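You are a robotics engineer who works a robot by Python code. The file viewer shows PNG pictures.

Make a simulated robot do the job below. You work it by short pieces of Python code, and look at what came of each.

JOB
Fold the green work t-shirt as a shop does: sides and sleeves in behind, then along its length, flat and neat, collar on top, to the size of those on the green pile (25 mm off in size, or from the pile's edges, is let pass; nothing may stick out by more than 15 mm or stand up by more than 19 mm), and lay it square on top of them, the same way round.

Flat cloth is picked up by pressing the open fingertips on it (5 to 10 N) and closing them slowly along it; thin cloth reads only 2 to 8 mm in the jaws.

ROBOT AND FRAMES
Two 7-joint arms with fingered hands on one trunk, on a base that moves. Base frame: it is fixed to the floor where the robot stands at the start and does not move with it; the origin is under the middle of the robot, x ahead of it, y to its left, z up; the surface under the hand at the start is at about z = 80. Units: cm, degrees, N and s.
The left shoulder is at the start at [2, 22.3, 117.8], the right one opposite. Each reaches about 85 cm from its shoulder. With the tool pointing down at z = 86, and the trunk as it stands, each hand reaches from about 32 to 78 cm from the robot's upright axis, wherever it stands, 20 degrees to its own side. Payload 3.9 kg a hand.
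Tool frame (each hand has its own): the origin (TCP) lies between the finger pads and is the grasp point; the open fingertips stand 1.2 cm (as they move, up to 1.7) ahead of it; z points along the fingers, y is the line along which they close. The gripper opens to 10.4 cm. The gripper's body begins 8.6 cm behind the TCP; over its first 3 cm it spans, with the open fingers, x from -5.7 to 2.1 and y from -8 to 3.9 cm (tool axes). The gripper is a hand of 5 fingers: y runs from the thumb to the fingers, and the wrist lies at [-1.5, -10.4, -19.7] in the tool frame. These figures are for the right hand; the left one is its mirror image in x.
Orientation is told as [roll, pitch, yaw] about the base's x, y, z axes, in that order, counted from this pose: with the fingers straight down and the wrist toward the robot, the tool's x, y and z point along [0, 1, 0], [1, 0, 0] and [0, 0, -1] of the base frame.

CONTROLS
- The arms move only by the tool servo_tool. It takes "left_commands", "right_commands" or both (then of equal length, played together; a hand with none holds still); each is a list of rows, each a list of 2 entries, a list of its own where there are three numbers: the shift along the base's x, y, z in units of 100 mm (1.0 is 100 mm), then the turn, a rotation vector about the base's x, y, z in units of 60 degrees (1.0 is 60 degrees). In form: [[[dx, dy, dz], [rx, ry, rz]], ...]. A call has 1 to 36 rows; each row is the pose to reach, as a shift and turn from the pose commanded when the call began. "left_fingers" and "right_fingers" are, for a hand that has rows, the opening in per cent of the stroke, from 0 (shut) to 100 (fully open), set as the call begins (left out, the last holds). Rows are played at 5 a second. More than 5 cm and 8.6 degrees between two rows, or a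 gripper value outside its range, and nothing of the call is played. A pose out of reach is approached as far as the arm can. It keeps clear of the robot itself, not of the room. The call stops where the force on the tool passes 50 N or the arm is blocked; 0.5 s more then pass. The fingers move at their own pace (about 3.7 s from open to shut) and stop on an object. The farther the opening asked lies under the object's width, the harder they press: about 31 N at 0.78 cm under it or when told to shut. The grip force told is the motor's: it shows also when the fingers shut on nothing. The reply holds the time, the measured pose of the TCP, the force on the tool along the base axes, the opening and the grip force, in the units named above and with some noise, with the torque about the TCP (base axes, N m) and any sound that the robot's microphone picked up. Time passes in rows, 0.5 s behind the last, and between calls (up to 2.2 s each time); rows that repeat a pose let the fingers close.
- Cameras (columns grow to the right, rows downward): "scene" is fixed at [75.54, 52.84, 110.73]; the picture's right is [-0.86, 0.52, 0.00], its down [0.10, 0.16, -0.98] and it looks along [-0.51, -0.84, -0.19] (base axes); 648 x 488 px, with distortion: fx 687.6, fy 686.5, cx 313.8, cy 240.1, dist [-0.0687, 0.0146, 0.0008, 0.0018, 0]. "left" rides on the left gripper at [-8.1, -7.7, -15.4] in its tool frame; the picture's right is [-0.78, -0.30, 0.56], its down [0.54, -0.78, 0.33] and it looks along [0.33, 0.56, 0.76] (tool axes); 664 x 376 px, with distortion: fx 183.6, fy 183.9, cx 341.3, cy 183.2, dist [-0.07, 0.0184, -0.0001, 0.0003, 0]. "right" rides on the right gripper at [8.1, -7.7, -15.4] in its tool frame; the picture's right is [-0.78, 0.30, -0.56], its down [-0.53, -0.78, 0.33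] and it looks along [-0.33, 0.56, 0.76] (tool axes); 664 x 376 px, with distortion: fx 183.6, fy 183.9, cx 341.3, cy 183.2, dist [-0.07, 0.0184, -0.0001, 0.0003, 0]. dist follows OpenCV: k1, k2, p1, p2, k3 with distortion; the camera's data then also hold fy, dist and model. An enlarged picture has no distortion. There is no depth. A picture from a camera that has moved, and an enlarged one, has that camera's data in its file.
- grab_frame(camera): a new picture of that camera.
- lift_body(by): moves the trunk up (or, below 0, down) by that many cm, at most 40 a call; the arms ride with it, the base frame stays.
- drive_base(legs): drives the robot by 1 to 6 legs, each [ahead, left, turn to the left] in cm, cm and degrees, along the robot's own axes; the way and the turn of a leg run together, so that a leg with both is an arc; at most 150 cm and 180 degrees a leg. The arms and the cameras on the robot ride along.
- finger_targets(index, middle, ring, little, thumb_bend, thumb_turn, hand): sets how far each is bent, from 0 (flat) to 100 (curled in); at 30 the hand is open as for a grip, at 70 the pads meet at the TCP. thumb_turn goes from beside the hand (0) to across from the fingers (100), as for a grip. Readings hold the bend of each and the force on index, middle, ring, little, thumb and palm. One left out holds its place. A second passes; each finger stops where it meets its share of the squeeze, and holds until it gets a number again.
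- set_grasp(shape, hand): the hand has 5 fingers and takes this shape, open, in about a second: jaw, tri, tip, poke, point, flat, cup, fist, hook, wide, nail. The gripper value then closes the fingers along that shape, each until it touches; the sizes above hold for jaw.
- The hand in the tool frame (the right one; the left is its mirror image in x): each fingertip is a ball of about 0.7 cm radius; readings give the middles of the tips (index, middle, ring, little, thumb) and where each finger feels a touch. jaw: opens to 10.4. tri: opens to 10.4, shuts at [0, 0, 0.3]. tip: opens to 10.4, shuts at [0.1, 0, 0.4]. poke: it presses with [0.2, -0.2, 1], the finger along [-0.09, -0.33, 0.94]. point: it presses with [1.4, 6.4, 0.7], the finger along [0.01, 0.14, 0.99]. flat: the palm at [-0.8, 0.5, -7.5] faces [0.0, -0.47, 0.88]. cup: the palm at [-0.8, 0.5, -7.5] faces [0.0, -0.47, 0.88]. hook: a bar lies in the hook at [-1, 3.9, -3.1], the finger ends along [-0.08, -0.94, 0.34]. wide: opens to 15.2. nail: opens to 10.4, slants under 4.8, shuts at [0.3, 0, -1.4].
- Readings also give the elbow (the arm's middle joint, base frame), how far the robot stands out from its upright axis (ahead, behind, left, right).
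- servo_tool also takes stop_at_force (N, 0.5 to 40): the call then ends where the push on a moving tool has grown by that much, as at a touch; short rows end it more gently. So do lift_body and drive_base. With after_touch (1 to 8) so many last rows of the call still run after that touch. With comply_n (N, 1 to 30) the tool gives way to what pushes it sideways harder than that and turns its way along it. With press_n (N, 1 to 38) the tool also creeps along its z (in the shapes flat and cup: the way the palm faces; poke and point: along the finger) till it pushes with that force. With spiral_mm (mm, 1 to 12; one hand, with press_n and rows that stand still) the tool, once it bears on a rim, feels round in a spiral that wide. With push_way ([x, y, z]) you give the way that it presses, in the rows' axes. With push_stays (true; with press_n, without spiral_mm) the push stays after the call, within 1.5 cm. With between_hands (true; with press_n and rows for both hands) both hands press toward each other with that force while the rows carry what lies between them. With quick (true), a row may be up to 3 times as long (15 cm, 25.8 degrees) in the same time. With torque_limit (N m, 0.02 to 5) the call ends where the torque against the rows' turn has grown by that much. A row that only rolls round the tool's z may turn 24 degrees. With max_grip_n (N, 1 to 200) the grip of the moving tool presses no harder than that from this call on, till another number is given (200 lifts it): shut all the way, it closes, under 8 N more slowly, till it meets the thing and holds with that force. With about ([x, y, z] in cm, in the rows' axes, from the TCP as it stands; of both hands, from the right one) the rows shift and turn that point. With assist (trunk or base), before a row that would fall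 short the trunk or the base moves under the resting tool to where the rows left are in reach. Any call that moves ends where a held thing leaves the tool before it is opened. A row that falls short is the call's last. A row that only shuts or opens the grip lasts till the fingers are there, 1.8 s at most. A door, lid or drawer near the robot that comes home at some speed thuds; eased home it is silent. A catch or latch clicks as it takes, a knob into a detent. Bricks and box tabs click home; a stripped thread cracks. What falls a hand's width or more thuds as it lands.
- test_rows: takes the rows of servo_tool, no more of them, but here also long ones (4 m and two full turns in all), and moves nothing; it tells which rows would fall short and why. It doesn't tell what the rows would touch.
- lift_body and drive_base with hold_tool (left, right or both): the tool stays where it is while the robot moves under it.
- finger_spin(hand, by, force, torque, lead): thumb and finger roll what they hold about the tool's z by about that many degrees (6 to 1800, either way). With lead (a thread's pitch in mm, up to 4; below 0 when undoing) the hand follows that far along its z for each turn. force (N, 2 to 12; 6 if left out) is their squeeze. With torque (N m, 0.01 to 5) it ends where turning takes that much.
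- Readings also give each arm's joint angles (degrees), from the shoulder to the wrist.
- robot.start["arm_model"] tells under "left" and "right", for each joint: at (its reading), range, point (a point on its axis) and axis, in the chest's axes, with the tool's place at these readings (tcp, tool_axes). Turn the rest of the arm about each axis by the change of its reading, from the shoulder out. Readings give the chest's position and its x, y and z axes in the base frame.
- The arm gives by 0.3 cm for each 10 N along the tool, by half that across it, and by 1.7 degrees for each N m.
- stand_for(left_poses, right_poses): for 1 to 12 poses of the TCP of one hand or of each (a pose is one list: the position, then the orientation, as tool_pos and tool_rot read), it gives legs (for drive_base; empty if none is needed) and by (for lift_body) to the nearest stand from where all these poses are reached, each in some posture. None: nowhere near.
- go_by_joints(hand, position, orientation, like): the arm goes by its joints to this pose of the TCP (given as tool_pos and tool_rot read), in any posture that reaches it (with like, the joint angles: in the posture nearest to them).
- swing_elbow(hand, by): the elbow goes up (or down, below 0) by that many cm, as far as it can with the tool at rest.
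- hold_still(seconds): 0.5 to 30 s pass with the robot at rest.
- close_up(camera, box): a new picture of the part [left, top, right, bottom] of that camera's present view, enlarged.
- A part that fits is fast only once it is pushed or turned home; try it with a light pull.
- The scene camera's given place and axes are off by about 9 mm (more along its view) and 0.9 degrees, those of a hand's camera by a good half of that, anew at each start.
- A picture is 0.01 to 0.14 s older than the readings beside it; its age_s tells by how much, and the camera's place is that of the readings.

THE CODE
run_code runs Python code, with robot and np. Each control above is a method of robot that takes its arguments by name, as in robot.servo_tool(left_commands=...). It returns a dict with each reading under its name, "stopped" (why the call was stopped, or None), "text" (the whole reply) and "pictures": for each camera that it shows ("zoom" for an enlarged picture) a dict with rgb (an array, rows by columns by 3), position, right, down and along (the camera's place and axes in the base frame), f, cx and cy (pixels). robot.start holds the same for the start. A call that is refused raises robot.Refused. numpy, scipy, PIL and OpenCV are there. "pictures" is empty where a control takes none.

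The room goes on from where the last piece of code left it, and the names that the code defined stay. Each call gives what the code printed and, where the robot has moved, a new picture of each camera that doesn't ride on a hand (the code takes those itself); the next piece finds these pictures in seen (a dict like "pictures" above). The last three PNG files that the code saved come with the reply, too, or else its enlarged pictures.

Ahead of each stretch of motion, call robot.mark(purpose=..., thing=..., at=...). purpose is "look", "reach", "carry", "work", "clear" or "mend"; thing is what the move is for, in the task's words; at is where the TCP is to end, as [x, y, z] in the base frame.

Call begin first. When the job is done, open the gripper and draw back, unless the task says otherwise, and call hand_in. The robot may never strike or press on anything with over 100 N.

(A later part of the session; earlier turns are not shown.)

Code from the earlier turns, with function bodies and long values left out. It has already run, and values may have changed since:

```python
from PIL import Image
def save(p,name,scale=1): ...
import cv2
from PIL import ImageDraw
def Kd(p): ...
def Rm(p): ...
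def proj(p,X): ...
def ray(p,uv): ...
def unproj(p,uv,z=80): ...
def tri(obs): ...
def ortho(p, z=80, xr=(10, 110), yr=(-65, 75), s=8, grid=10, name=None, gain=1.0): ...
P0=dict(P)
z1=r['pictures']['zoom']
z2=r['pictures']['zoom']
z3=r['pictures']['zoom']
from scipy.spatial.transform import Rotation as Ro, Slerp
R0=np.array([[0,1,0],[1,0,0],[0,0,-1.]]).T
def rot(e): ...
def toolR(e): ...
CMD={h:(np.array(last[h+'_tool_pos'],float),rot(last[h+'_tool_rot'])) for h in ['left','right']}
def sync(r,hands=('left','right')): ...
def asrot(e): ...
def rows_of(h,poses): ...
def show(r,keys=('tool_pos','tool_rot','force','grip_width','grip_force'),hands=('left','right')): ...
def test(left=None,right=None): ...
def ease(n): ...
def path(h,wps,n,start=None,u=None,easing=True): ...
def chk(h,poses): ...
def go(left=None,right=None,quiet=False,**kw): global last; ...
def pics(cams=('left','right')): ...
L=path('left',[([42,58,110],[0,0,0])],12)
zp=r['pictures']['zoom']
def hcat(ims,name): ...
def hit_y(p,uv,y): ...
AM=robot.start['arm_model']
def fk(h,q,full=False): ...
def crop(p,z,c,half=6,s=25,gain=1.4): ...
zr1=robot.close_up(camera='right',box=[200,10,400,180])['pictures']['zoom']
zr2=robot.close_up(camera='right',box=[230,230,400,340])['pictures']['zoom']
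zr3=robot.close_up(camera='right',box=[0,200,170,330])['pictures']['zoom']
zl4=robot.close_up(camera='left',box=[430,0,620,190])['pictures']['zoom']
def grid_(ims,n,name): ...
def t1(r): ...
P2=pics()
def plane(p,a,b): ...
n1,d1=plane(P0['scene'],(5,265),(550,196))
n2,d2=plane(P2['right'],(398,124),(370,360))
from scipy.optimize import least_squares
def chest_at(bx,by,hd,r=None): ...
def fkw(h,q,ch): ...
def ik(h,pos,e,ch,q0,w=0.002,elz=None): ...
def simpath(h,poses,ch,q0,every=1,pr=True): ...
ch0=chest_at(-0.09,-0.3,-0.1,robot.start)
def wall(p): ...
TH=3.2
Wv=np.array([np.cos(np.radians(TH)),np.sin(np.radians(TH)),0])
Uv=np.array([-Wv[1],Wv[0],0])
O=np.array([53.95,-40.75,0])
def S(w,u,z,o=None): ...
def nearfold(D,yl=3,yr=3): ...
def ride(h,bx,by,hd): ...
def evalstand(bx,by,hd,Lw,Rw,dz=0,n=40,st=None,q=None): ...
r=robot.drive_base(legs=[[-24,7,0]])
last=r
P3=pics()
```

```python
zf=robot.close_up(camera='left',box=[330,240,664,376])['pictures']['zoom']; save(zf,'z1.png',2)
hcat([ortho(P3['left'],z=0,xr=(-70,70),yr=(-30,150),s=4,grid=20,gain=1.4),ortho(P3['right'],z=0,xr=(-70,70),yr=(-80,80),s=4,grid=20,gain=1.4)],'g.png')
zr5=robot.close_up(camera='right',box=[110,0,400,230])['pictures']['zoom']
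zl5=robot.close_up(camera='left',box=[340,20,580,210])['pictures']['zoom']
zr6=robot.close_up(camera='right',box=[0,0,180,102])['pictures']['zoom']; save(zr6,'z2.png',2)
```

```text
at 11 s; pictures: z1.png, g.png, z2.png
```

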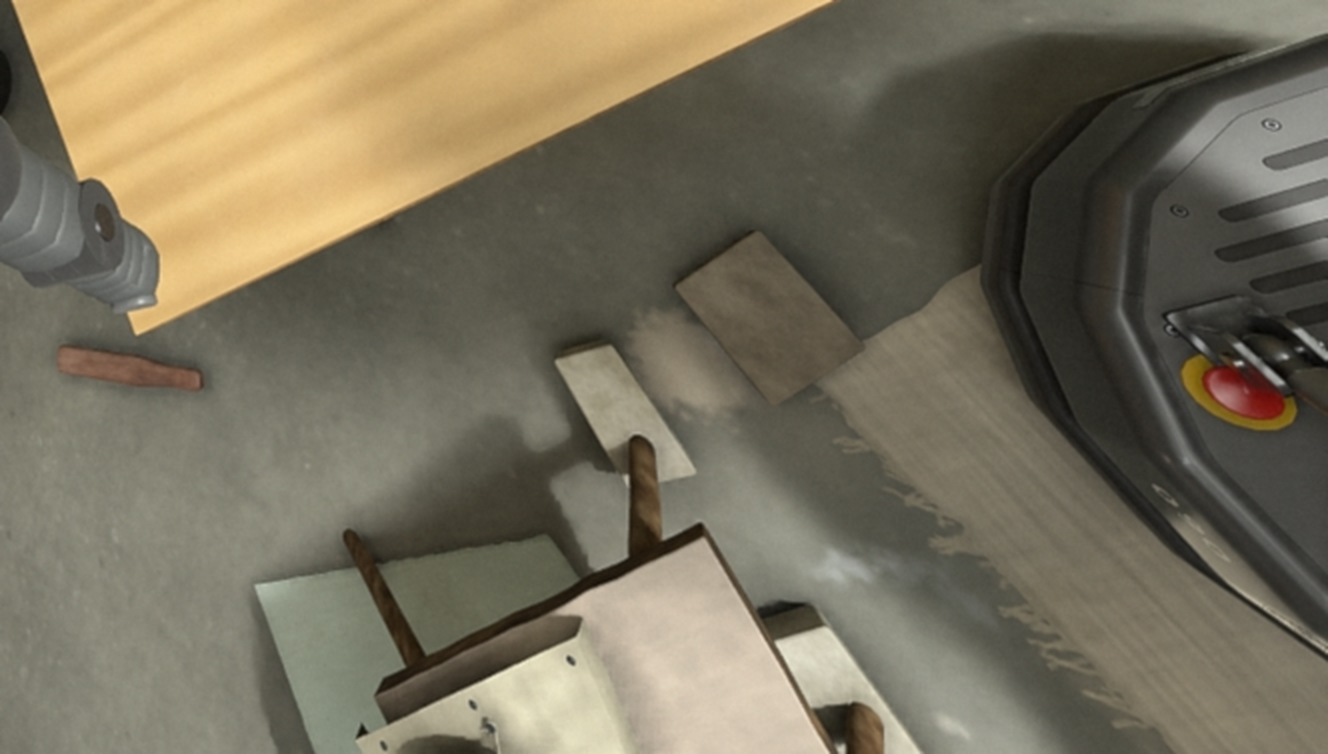

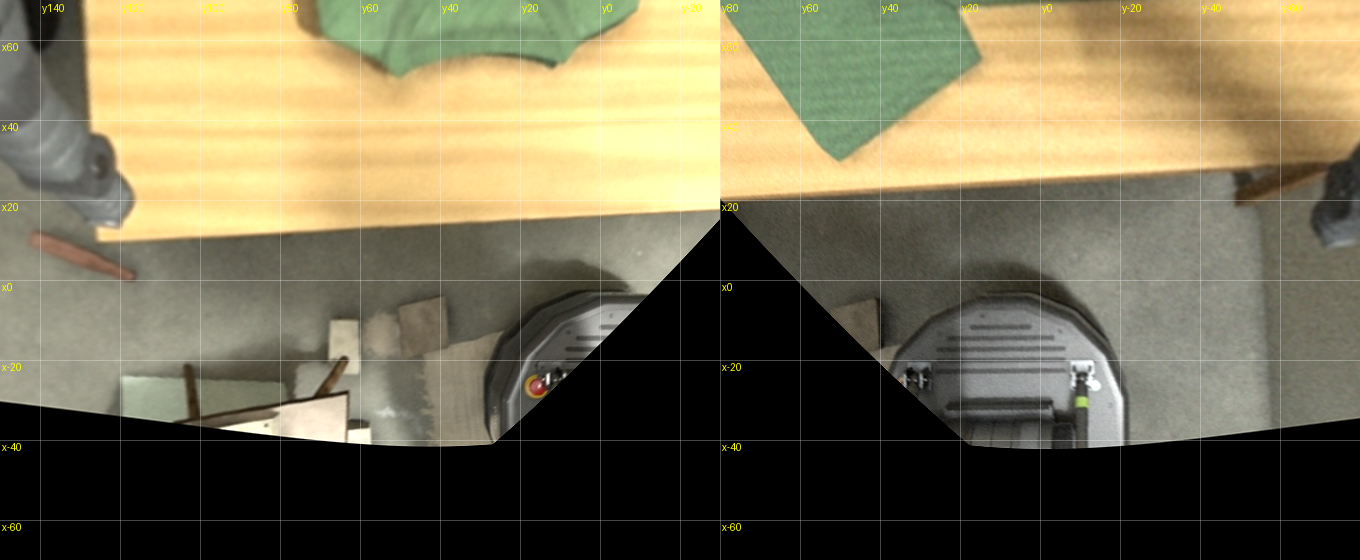

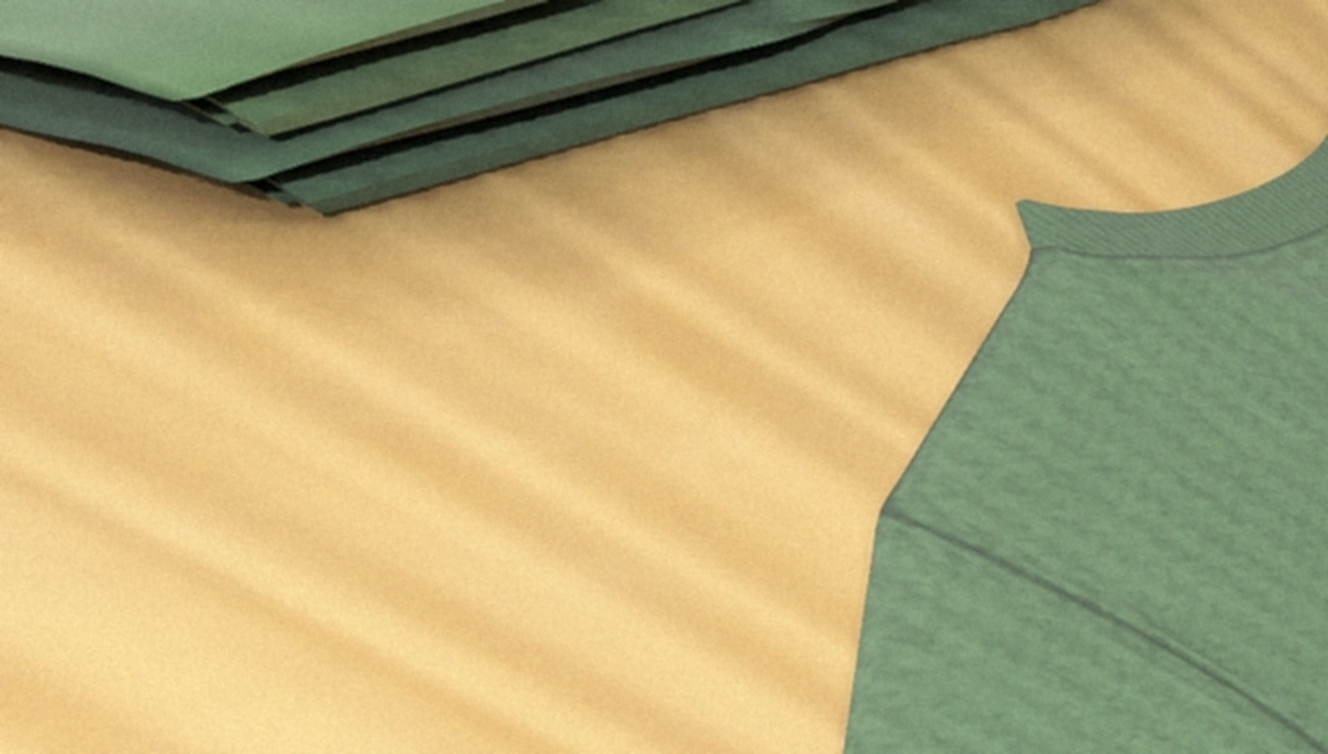

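```python
def green(p):
    a=cv2.GaussianBlur(p['rgb'].astype(np.float32),(0,0),0.6)+3
    return np.log(a[...,1]/a[...,0])
guess={'fsl':(81.4,0),'fua':(76.6,1.6),'fh':(78.7,-39.3),'nh':(29.2,-42.2),'nua':(26.8,-1.1),'nsl':(21.9,-3.2),'cf':(57.9,29.3),'cn':(42.5,28.4)}
views=[('left',P0['left'],['fsl','fua']),('left',z2,['cf','cn']),('left',zl4,['cf','cn']),('left',P2['left'],['cf','cn','fsl']),('left',zl5,['cf','cn']),
 ('right',zr1,['fsl','fua','fh']),('right',zr2,['nh']),('right',zr3,['nua','nsl']),('right',z3,['cf']),('right',P2['right'],['fsl','fua','fh','nua','nsl']),('right',zr5,['fsl','fua','fh','nh','nua','nsl','cf','cn']),('right',zr6,['cn']),('scene',P0['scene'],['nh','nua','nsl'])]
tiles=[];OBS=[]
for c,p,names in views:
    for n in names:
        g=guess[n];s=20;hf=4
        im=np.array(ortho(p,z=80.4,xr=(g[0]-hf,g[0]+hf),yr=(g[1]-hf,g[1]+hf),s=s,grid=0))
        gr=green({'rgb':im});gr=cv2.GaussianBlur(gr,(0,0),2.0)
        valid=cv2.erode((im.sum(2)>10).astype(np.uint8),np.ones((11,11)))
        hs=cv2.cornerMinEigenVal(gr,15,5)*valid; hs[:35]=0;hs[-35:]=0;hs[:,:35]=0;hs[:,-35:]=0
        iy,ix=np.unravel_index(hs.argmax(),hs.shape)
        q=cv2.cornerSubPix(gr,np.array([[[ix,iy]]],np.float32),(22,22),(3,3),(3,50,1e-3))[0,0]
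        X=np.array([g[0]+hf-(q[1]+.5)/s,g[1]+hf-(q[0]+.5)/s,80.4])
        OBS.append((c,p,n,proj(p,X)[0]))
        I=Image.fromarray((im*1.3).clip(0,255).astype(np.uint8));D=ImageDraw.Draw(I);D.ellipse([q[0]-2,q[1]-2,q[0]+2,q[1]+2],fill='red');D.text((2,2),'%d %s %s %.1f %.1f'%(len(OBS)-1,c[0],n,X[0],X[1]),fill='blue');tiles.append(I)
grid_(tiles,9,'g.png')
```

```text
at 11 s; pictures: g.png
```

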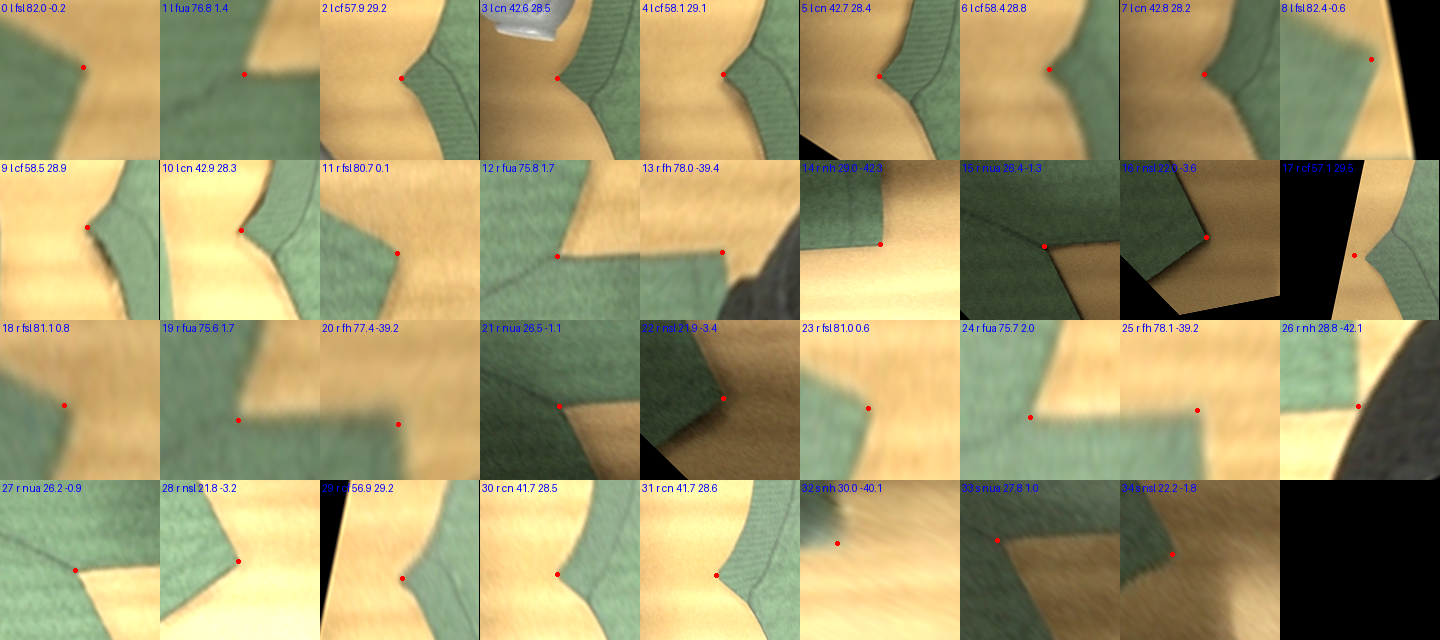

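```python
CAL={c:np.zeros(6) for c in ['left','right','scene']}
def cal(p,c,k=None):
    k=CAL[c] if k is None else k
    q=dict(p);R=Rm(p);R2=Ro.from_rotvec(np.radians(k[:3])).as_matrix()@R
    q['right'],q['down'],q['along']=R2;q['position']=np.array(p['position'])+k[3:]@R
    return q
names=list(guess);use=[o for i,o in enumerate(OBS) if i not in (17,20,8,18,32)]
def res(x):
    ks={'left':x[:6],'right':x[6:12],'scene':x[12:18]};z=x[18];pts=x[19:].reshape(-1,2);o=[]
    for c,p,n,uv in use:
        X=unproj(cal(p,c,ks[c]),uv,z)[0];d=np.linalg.norm(X-p['position'])
        o+=list((X[:2]-pts[names.index(n)])/(0.08+0.002*d+(0.2 if c=='scene' else 0)))
    o+=list(x[:3]/.3)+list(x[3:6]/.3)+list(x[6:9]/.3)+list(x[9:12]/.3)+list(x[12:15]/.55)+list(x[15:18]/.55)+[(z-80.2)/1.0]
    return np.array(o)
x0=np.r_[np.zeros(18),80.3,np.array([guess[n] for n in names]).ravel()]
s=least_squares(res,x0);x=s.x
CAL={'left':x[:6],'right':x[6:12],'scene':x[12:18]};ZT=x[18]
print({k:v.round(2) for k,v in CAL.items()},ZT,np.sqrt(np.mean(s.fun**2)));print(dict(zip(names,x[19:].reshape(-1,2).round(2).tolist())))
A=ortho(cal(zr5,'right'),z=ZT,xr=(8,40),yr=(-8,32),s=20,grid=2,gain=1.3);B=ortho(cal(zr5,'right'),z=ZT,xr=(16,48),yr=(-50,-25),s=20,grid=2,gain=1.3);hcat([A,B],'g.png')
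hcat([ortho(cal(zp,'left'),z=83.8,xr=(18,62),yr=(30,66),s=14,grid=2,gain=1.3),ortho(cal(zl5,'left'),z=83.8,xr=(18,62),yr=(30,66),s=14,grid=2,gain=1.3),ortho(cal(z1,'left'),z=83.8,xr=(18,62),yr=(30,66),s=14,grid=2,gain=1.3)],'o_left.png')
```

```text
{'left': array([ 0.18, -0.07, -0.22,  0.13,  0.24,  0.17]), 'right': array([ 0.29, -0.  , -0.32,  0.16, -0.16, -0.09]), 'scene': array([-0.18,  0.26, -0.11, -0.14, -0.26,  0.17])} 80.25882134790132 0.47174843469133276
{'fsl': [81.31, 0.0], 'fua': [76.19, 1.57], 'fh': [78.19, -39.79], 'nh': [28.81, -42.38], 'nua': [26.6, -0.94], 'nsl': [22.02, -3.21], 'cf': [57.66, 29.24], 'cn': [42.3, 28.6]}
at 11 s; pictures: g.png, o_left.png
```

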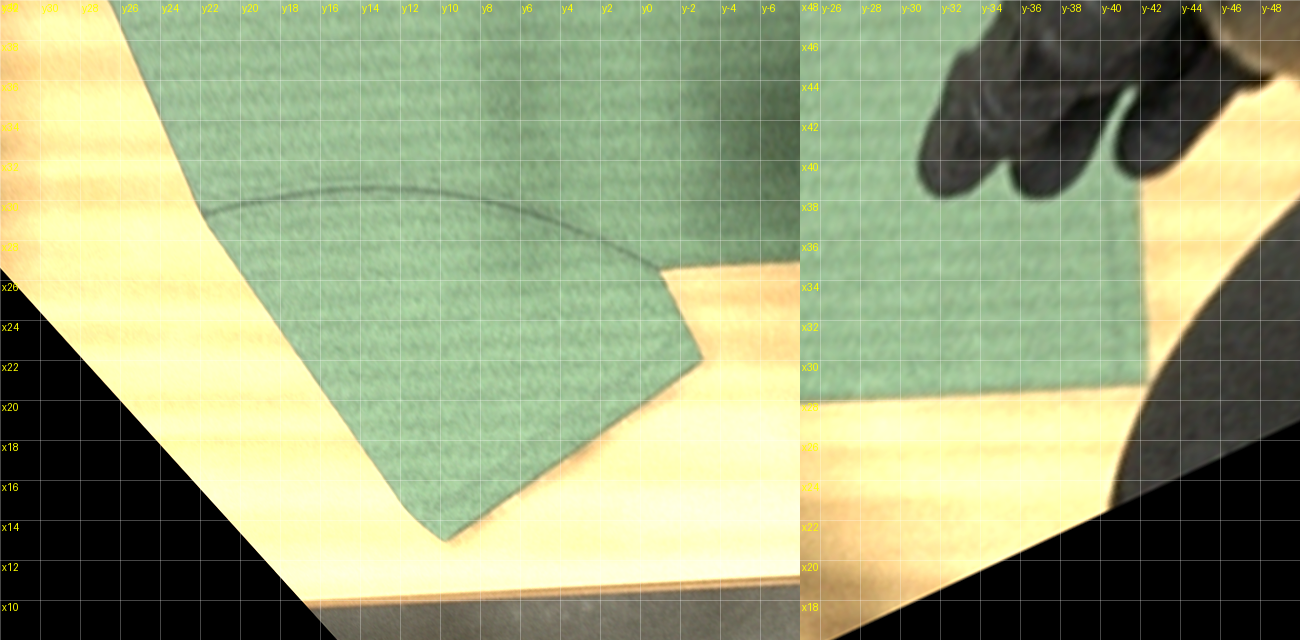

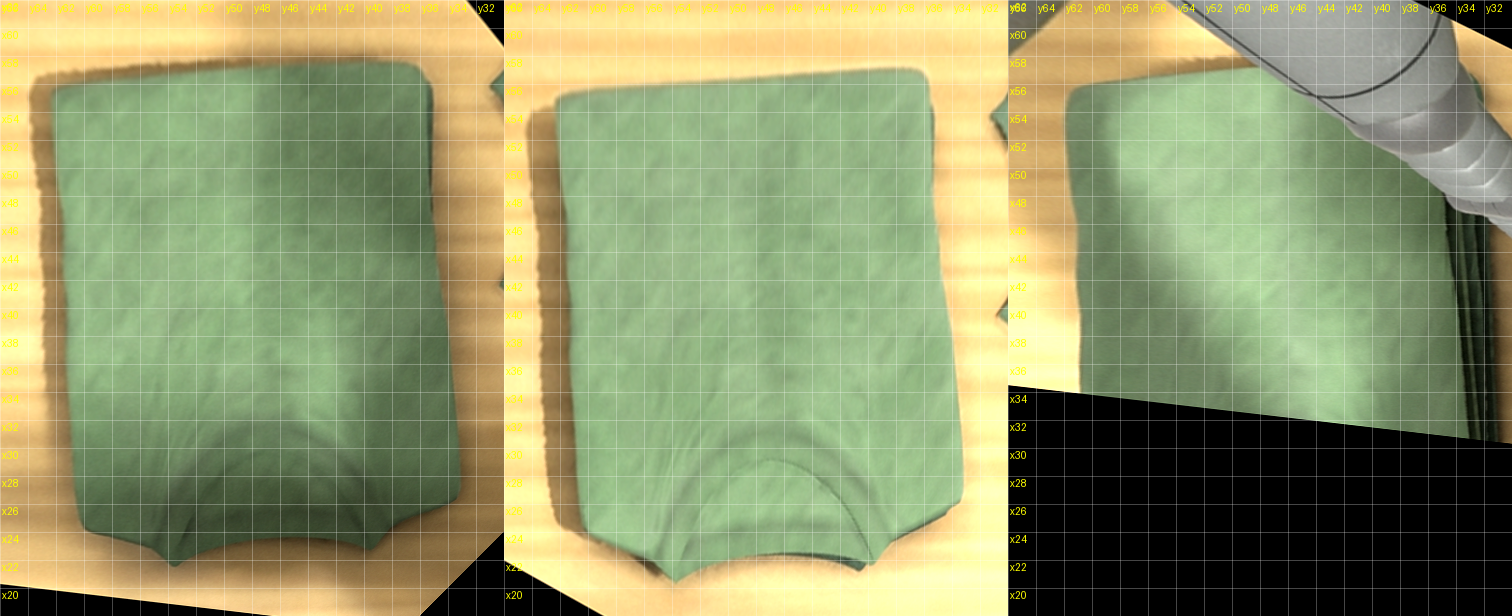

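```python
TH=3.0;Wv=np.array([np.cos(np.radians(TH)),np.sin(np.radians(TH)),0]);Uv=np.array([-Wv[1],Wv[0],0]);O=np.array([53.5,-41.1,0])
Lw,Rw=nearfold(18)
print(t1(test(left=[([16,30,100],[0,0,2])]+Lw)));print(t1(test(right=Rw)))
gl=S(-33.45,52.7,83.3);gr=S(-20.5,3.0,83.3);print(gl,gr)
L=path('left',[([15.5,30,101],[0,0,2]),(gl+[0,1.5,6],[0,0,3]),(gl,[0,0,3])],18)
R=path('right',[([25,-33,100],[0,0,2]),(gr+[-1,0.5,6],[0,0,3]),(gr,[0,0,3])],18)
print(chk('left',L),chk('right',R),t1(test(left=L,right=R)))
def elbows(h,poses):
    o=simpath(h,poses,(np.array(last['chest position']),np.array(last['chest axes']).T),last[h+'_joint angles'],pr=False)
    print(h,'err %.2f'%max(x[1] for x in o),'min wall %.1f'%min(wall(x[2][3]) for x in o),'min elbow z %.1f'%min(x[2][3][2] for x in o),'end elbow',o[-1][2][3].round(1),'q',o[-1][0].round());return o
o=elbows('right',R);o=elbows('left',L)
```

```text
every row is in reach
every row is in reach
[17.33773717  9.77713875 83.3       ] [ 32.87108667 -39.1769985   83.3       ]
[4.78 0.23] [2.99 0.28] every row is in reach
right err 0.00 min wall 14.9 min elbow z 102.6 end elbow [ -7.5 -37.1 102.6] q [ 45.  39. -24.  56.  51. -57. -10.]
left err 0.00 min wall 96.6 min elbow z 99.9 end elbow [-3.5 39.  99.9] q [ 50.  24. -72. 106.  18. -88.  74.]
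at 11 s; pictures: scene
```

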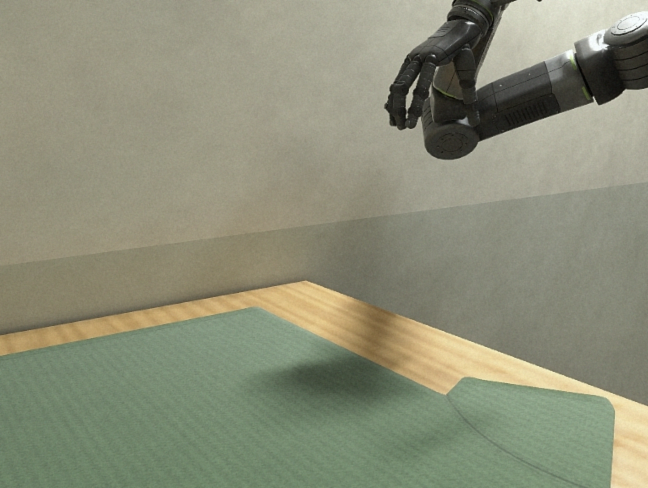

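```python
robot.mark(purpose='reach',thing='green work t-shirt',at=[float(v) for v in gl])
r=go(left=L,right=R,left_fingers=45,right_fingers=45)
show(r,('fingertips','elbow','joint angles'))
def tips(h,r=None):
    r=r or last
    return np.array(r[h+'_tool_pos'])+np.array(r[h+'_fingertips'])@toolR(r[h+'_tool_rot']).T
def tipview(h,name=None,box=(280,130,460,290)):
    p=cal(robot.close_up(camera=h,box=list(box))['pictures']['zoom'],h)
    I=Image.fromarray((p['rgb']*1.3).clip(0,255).astype(np.uint8));D=ImageDraw.Draw(I)
    T=tips(h)
    for q in proj(p,T):D.ellipse([q[0]-2,q[1]-2,q[0]+2,q[1]+2],fill='red')
    T2=T.copy();T2[:,2]=ZT
    for q in proj(p,T2)[[0,1,2,4]]:D.ellipse([q[0]-2,q[1]-2,q[0]+2,q[1]+2],fill='blue')
    if name:I.save(name)
    return I
hcat([tipview('left'),tipview('right',box=(260,130,440,290))],'g.png')
print(tips('left').round(2),tips('right').round(2))
```

```text
t 15.4 stopped None
  left {'tool_pos': [17.4, 9.79, 83.38], 'tool_rot': [0.2, -0.1, 2.9], 'force': [-0.1, -0.1, -0.1], 'grip_width': 4.74, 'grip_force': 0.1}
  right {'tool_pos': [33.0, -39.32, 83.34], 'tool_rot': [0.1, 0.3, 3.2], 'force': [0.0, 0.1, 0.0], 'grip_width': 4.68, 'grip_force': 0.2}
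t 15.4 stopped None
  left {'fingertips': [[-0.67, 3.05, 0.43], [1.05, 3.02, 0.37], [2.72, 3.14, 0.01], [4.26, 3.36, -1.19], [0.0, -3.05, 0.33]], 'elbow': [-3.7, 39.0, 99.6], 'joint angles': [48.9, 23.9, -70.9, 106.6, 17.0, -89.0, 73.0]}
  right {'fingertips': [[0.56, 2.96, 0.27], [-1.18, 3.11, 0.43], [-2.66, 3.14, -0.02], [-4.32, 3.34, -1.22], [-0.03, -3.15, 0.34]], 'elbow': [-7.5, -38.1, 103.3], 'joint angles': [46.4, 41.5, -28.7, 57.1, 53.4, -56.0, -7.8]}
[[20.48  9.28 82.95]
 [20.36 10.99 83.02]
 [20.4  12.67 83.38]
 [20.54 14.21 84.59]
 [14.35  9.64 83.04]] [[ 35.92 -38.6   83.06]
 [ 36.17 -40.32  82.89]
 [ 36.28 -41.8   83.34]
 [ 36.58 -43.45  84.53]
 [ 29.85 -39.53  83.02]]
at 15 s; pictures: scene, g.png
```

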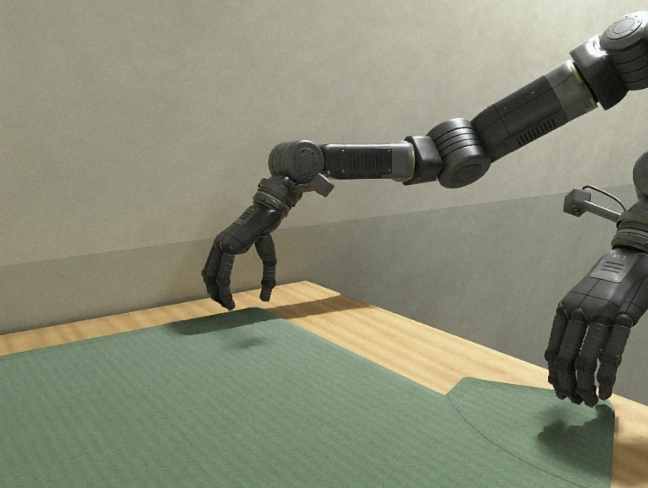

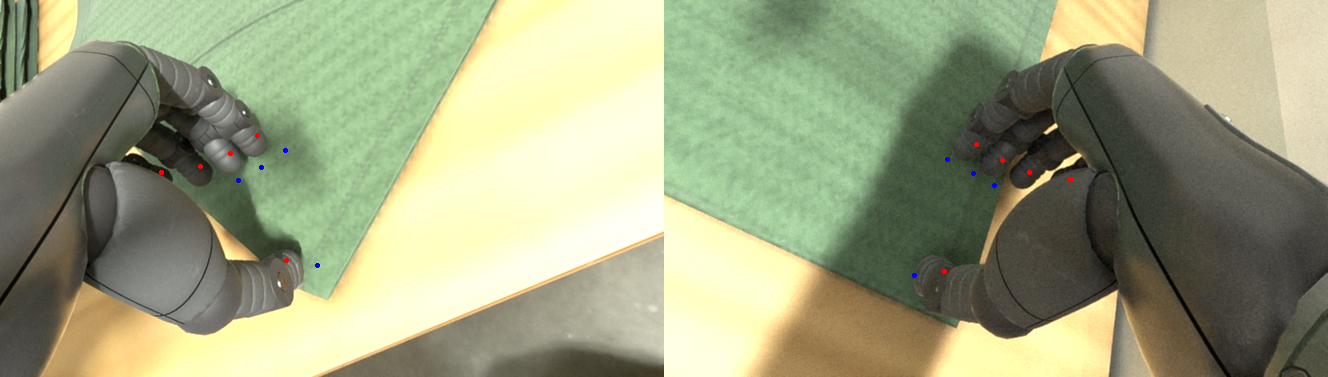

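```python
def still(h,n,d=(0,0,0)):
    p,e=CMD[h];return [(p+np.array(d,float)*(i+1)/n,e) for i in range(n)]
robot.mark(purpose='reach',thing='green work t-shirt',at=[17.3,9.8,81.3])
r=go(left=still('left',8),right=still('right',8),press_n=6); show(r,('finger forces',))
print(r['text'][-400:])
```

```text
t 17.5 stopped None
  left {'tool_pos': [17.41, 9.74, 81.41], 'tool_rot': [0.3, -0.1, 2.9], 'force': [0.2, 0.1, 0.4], 'grip_width': 4.74, 'grip_force': 0.1}
  right {'tool_pos': [33.02, -39.38, 81.44], 'tool_rot': [0.1, 0.1, 3.2], 'force': [0.0, 0.2, 2.9], 'grip_width': 4.68, 'grip_force': 0.1}
t 17.5 stopped None
  left {'finger forces': [0.0, 0.0, 0.0, 0.1, 0.0, 0.0]}
  right {'finger forces': [0.0, 0.0, 0.0, 0.0, 0.0, 0.0]}
 102.7]
left joints allow a turn about the tool's z of: [220.0, -110.0]
right joints allow a turn about the tool's z of: [90.0, -30.0]
trunk travel left (down, up): [-31.3, 7.8]
robot x, y, heading: [-28.52, 5.22, 0.3]
stands out: [68.0, 36.0, 40.0, 51.0]
chest position: [-30.55, 4.97, 119.88]
chest axes: [[0.9997, 0.0026, -0.0247], [-0.0026, 1.0, 0.0011], [0.0247, -0.001, 0.9997]]
stops so far: 2
at 18 s; pictures: scene
```

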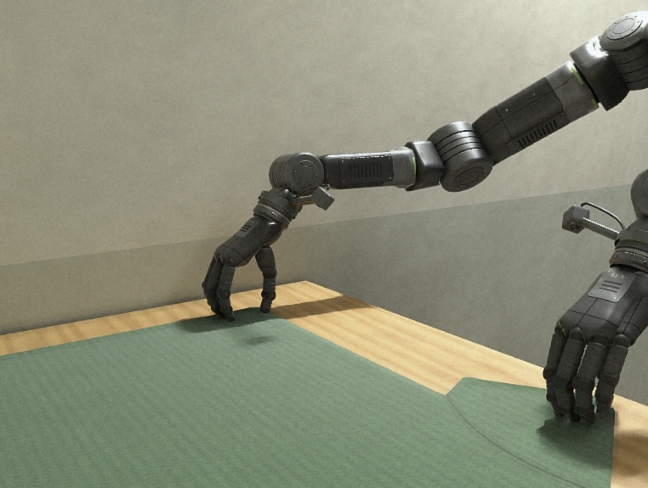

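```python
r=go(left=still('left',5),right=still('right',5),press_n=7); show(r,('finger forces',))
if min(r['left_force'][2],r['right_force'][2])>4:
    r=go(left=still('left',11),right=still('right',11),press_n=7,left_fingers=0,right_fingers=0); show(r,('finger forces','fingertips'))
hcat([tipview('left',box=(310,170,430,280)),tipview('right',box=(260,170,380,280))],'g.png')
save(robot.close_up(camera='scene',box=[500,330,648,460])['pictures']['zoom'],'z1.png')
```

```text
t 19.0 stopped None
  left {'tool_pos': [17.45, 9.66, 81.33], 'tool_rot': [0.1, -0.4, 3.0], 'force': [0.0, 0.7, 7.9], 'grip_width': 4.53, 'grip_force': 0.0}
  right {'tool_pos': [33.06, -39.36, 81.38], 'tool_rot': [0.1, -0.2, 3.2], 'force': [-0.5, -0.3, 6.8], 'grip_width': 4.68, 'grip_force': 0.1}
t 19.0 stopped None
  left {'finger forces': [0.0, 0.0, 0.0, 0.1, 0.0, 0.1]}
  right {'finger forces': [0.0, 0.0, 0.0, 0.0, 0.1, 0.0]}
t 24.1 stopped None
  left {'tool_pos': [17.4, 9.73, 81.34], 'tool_rot': [0.1, -0.3, 2.9], 'force': [-0.8, 0.5, 6.5], 'grip_width': 0.0, 'grip_force': 30.7}
  right {'tool_pos': [33.05, -39.36, 81.51], 'tool_rot': [0.2, -0.1, 3.2], 'force': [-0.5, 0.6, 8.5], 'grip_width': 0.0, 'grip_force': 30.7}
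t 24.1 stopped None
  left {'finger forces': [0.0, 0.0, 0.0, 0.0, 0.1, 0.0], 'fingertips': [[-0.75, 0.51, 0.46], [1.24, 0.12, 0.35], [2.76, 0.1, 0.07], [4.28, 0.07, -1.22], [0.14, -0.58, 0.29]]}
  right {'finger forces': [0.1, 0.0, 0.1, 0.0, 0.0, 0.1], 'fingertips': [[0.67, 0.62, 0.48], [-0.66, 0.46, 0.47], [-2.84, -0.03, -0.05], [-4.27, 0.19, -1.18], [0.2, -0.69, 0.27]]}
at 24 s; pictures: scene, g.png, z1.png
```

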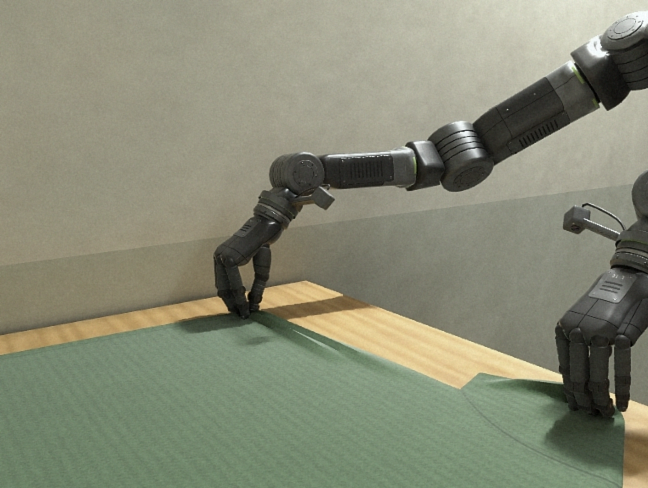

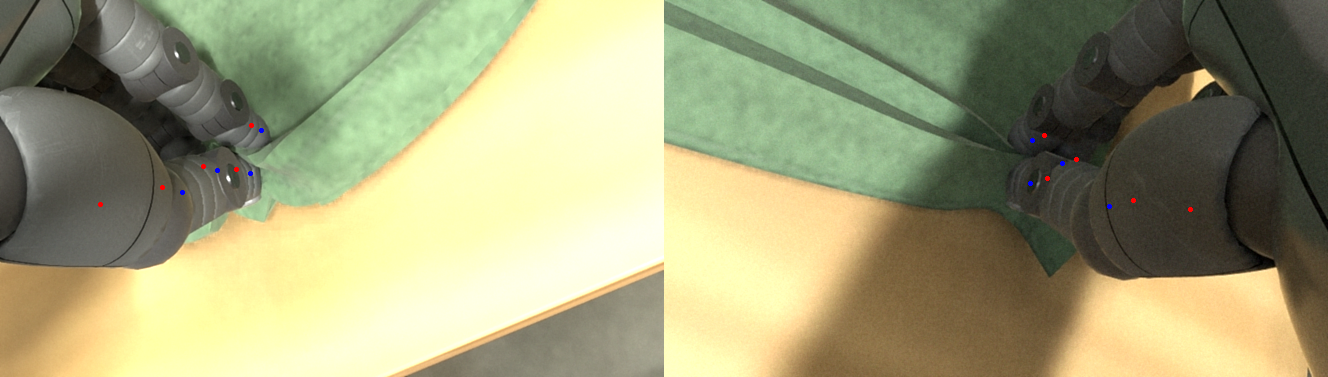

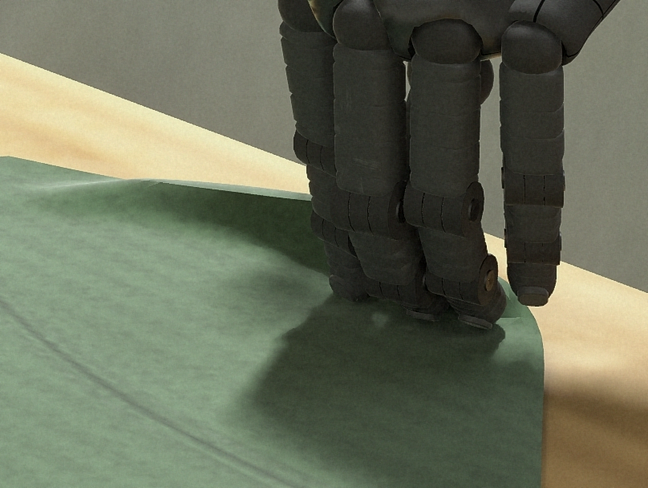

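```python
E3=[0,0,3]
robot.mark(purpose='work',thing='green work t-shirt',at=[14.4,9.6,85])
pl,pr=CMD['left'][0].copy(),CMD['right'][0].copy()
L=path('left',[(pl-0.5*Wv+[0,0,1.8],E3),(pl-3*Wv+[0,0,3.6],E3)],5);R=path('right',[(pr-0.5*Wv+[0,0,1.6],E3),(pr-3*Wv+[0,0,3.0],E3)],5)
r=go(left=L,right=R)
hcat([tipview('left',box=(290,140,470,300)),tipview('right',box=(220,140,400,300))],'g.png')
```

```text
t 25.7 stopped None
  left {'tool_pos': [14.37, 9.58, 84.54], 'tool_rot': [0.0, 0.5, 2.9], 'force': [0.7, -0.4, -0.4], 'grip_width': 0.0, 'grip_force': 31.0}
  right {'tool_pos': [30.01, -39.49, 84.02], 'tool_rot': [0.2, 0.3, 2.8], 'force': [0.5, 0.3, 0.0], 'grip_width': 0.0, 'grip_force': 31.4}
at 26 s; pictures: scene, g.png
```

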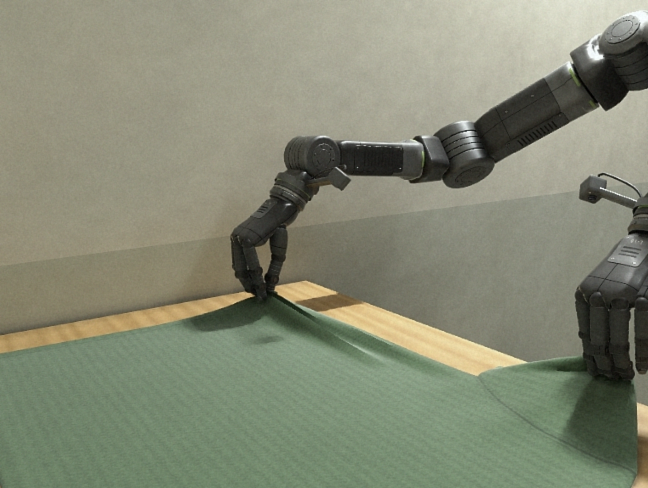

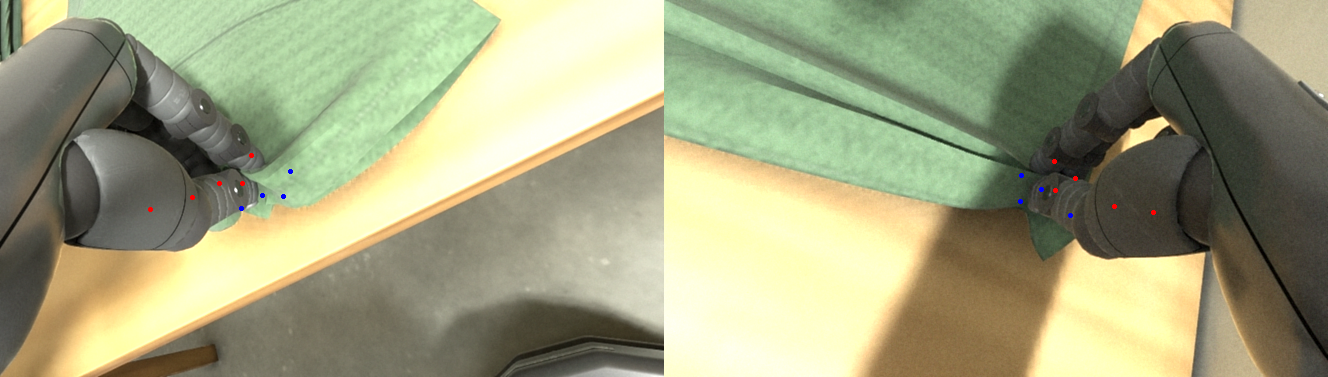

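```python
pl,pr=CMD['left'][0].copy(),CMD['right'][0].copy()
L=path('left',[(pl-14*Wv+[0,0,0.8],E3)],12);R=path('right',[(pr-14*Wv,E3)],12)
pl2,pr2=L[-1][0],R[-1][0]
# rise to the top of the fold: sleeve on a 16 cm arc, hem on a 4 cm arc
L+=path('left',[(pl2+2.5*Wv+[0,0,4.5],E3),(pl2+8*Wv+[0,0,8.5],E3),(pl2+15*Wv+[0,0,10],E3)],9,start=L[-1])
R+=path('right',[(pr2+0.5*Wv+[0,0,1.0],E3),(pr2+3.0*Wv+[0,0,1.8],E3)],9,start=R[-1])
print(chk('left',L),chk('right',R),t1(test(left=L,right=R)));o=elbows('right',R);o=elbows('left',L)
if 'every row' in t1(test(left=L,right=R)) :
    robot.mark(purpose='work',thing='green work t-shirt',at=[float(v) for v in L[-1][0]])
    r=go(left=L,right=R);show(r,('elbow',))
    P4=pics(); hcat([Image.fromarray(P4['left']['rgb']),Image.fromarray(P4['right']['rgb'])],'g.png')
    hcat([ortho(cal(P4[c],c),z=ZT,xr=(0,85),yr=(-55,45),s=8,grid=5,gain=1.3) for c in P4],'o.png')
```

```text
[2.8 0. ] [1.49 0.  ] every row is in reach
right err 0.00 min wall 11.0 min elbow z 102.8 end elbow [-21.2 -46.7 106.3] q [ 15.  65. -17.  96.  59. -55.  11.]
left err 0.00 min wall 95.9 min elbow z 95.6 end elbow [  0.8  39.3 106.6] q [  64.   25.  -69.  118.   33. -104.   78.]
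t 30.7 stopped None
  left {'tool_pos': [15.4, 9.65, 95.34], 'tool_rot': [0.1, 0.5, 2.9], 'force': [-0.1, -0.1, -0.2], 'grip_width': 0.0, 'grip_force': 30.9}
  right {'tool_pos': [19.04, -40.04, 85.83], 'tool_rot': [0.3, 0.3, 2.8], 'force': [0.2, 0.2, -0.1], 'grip_width': 0.0, 'grip_force': 30.9}
t 30.7 stopped None
  left {'elbow': [1.7, 40.4, 109.9]}
  right {'elbow': [-21.3, -46.5, 106.1]}
at 32 s; pictures: scene, g.png, o.png
```

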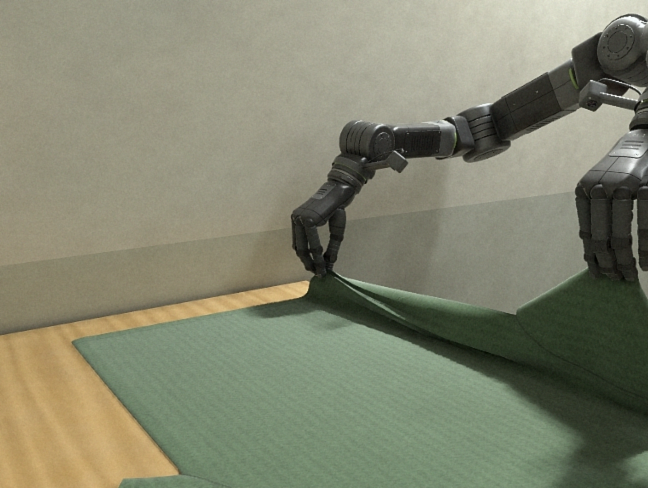

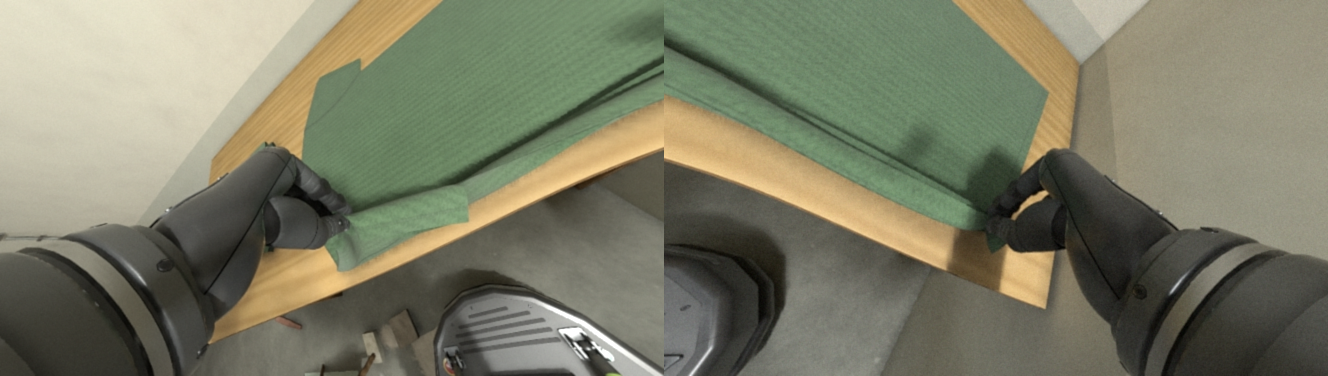

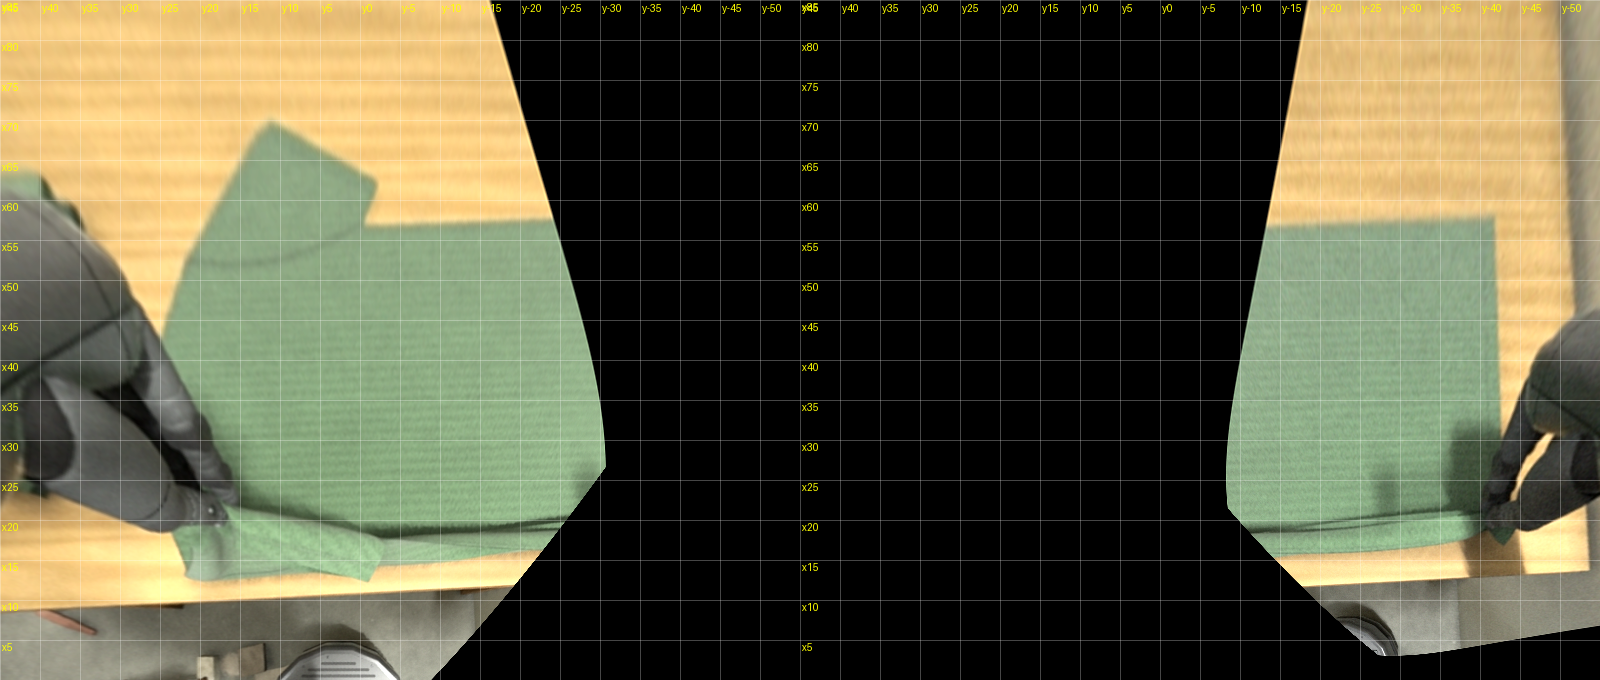

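```python
def frame(o,th):
    global O,TH,Wv,Uv
    O=np.array([o[0],o[1],0.]);TH=th;Wv=np.array([np.cos(np.radians(TH)),np.sin(np.radians(TH)),0]);Uv=np.array([-Wv[1],Wv[0],0])
def WU(p): d=np.array(p[:2])-O[:2];return np.round([d@Wv[:2],d@Uv[:2]],2)
frame((33.3,-42.5),1.9);print(WU(CMD['left'][0]),WU(CMD['right'][0]))
E2=[0,0,2]
L=path('left',[(S(-11,52.8,95.0),E3),(S(-4.5,52.8,91.3),E2),(S(0.8,52.8,86.2),E2),(S(3.2,52.8,82.5),E2)],12)
R=path('right',[(S(-12.8,2.8,85.7),E3),(S(-11.2,2.8,84.8),E2),(S(-10.0,2.8,83.6),E2),(S(-9.5,2.8,82.6),E2)],12,u=[0,.2,.5,.8,1])
print(chk('left',L),chk('right',R),t1(test(left=L,right=R)));o=elbows('right',R)
robot.mark(purpose='work',thing='green work t-shirt',at=[float(v) for v in L[-1][0]])
r=go(left=L,right=R)
def look(xr=(5,75),yr=(-50,40),s=9,z=None):
    global PL
    PL=pics(); PL={c:cal(PL[c],c) for c in PL}
    hcat([Image.fromarray((PL[c]['rgb']*1.2).clip(0,255).astype(np.uint8)) for c in PL],'g.png')
    hcat([ortho(PL[c],z=z or ZT,xr=xr,yr=yr,s=s,grid=5,gain=1.3) for c in PL],'o.png')
look()
```

```text
[-16.16  52.69] [-14.14   2.88]
[2.66 0.35] [0.62 0.35] every row is in reach
right err 0.00 min wall 12.1 min elbow z 102.7 end elbow [-16.9 -43.6 102.7] q [ 25.  55. -22.  82.  54. -55.   5.]
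t 34.3 stopped None
  left {'tool_pos': [34.72, 10.4, 82.13], 'tool_rot': [0.0, 0.6, 1.9], 'force': [-0.8, -0.6, 1.1], 'grip_width': 0.0, 'grip_force': 31.0}
  right {'tool_pos': [23.66, -40.02, 82.21], 'tool_rot': [0.0, 0.4, 2.1], 'force': [-0.4, 0.7, 1.9], 'grip_width': 0.0, 'grip_force': 31.3}
at 35 s; pictures: scene, g.png, o.png
```

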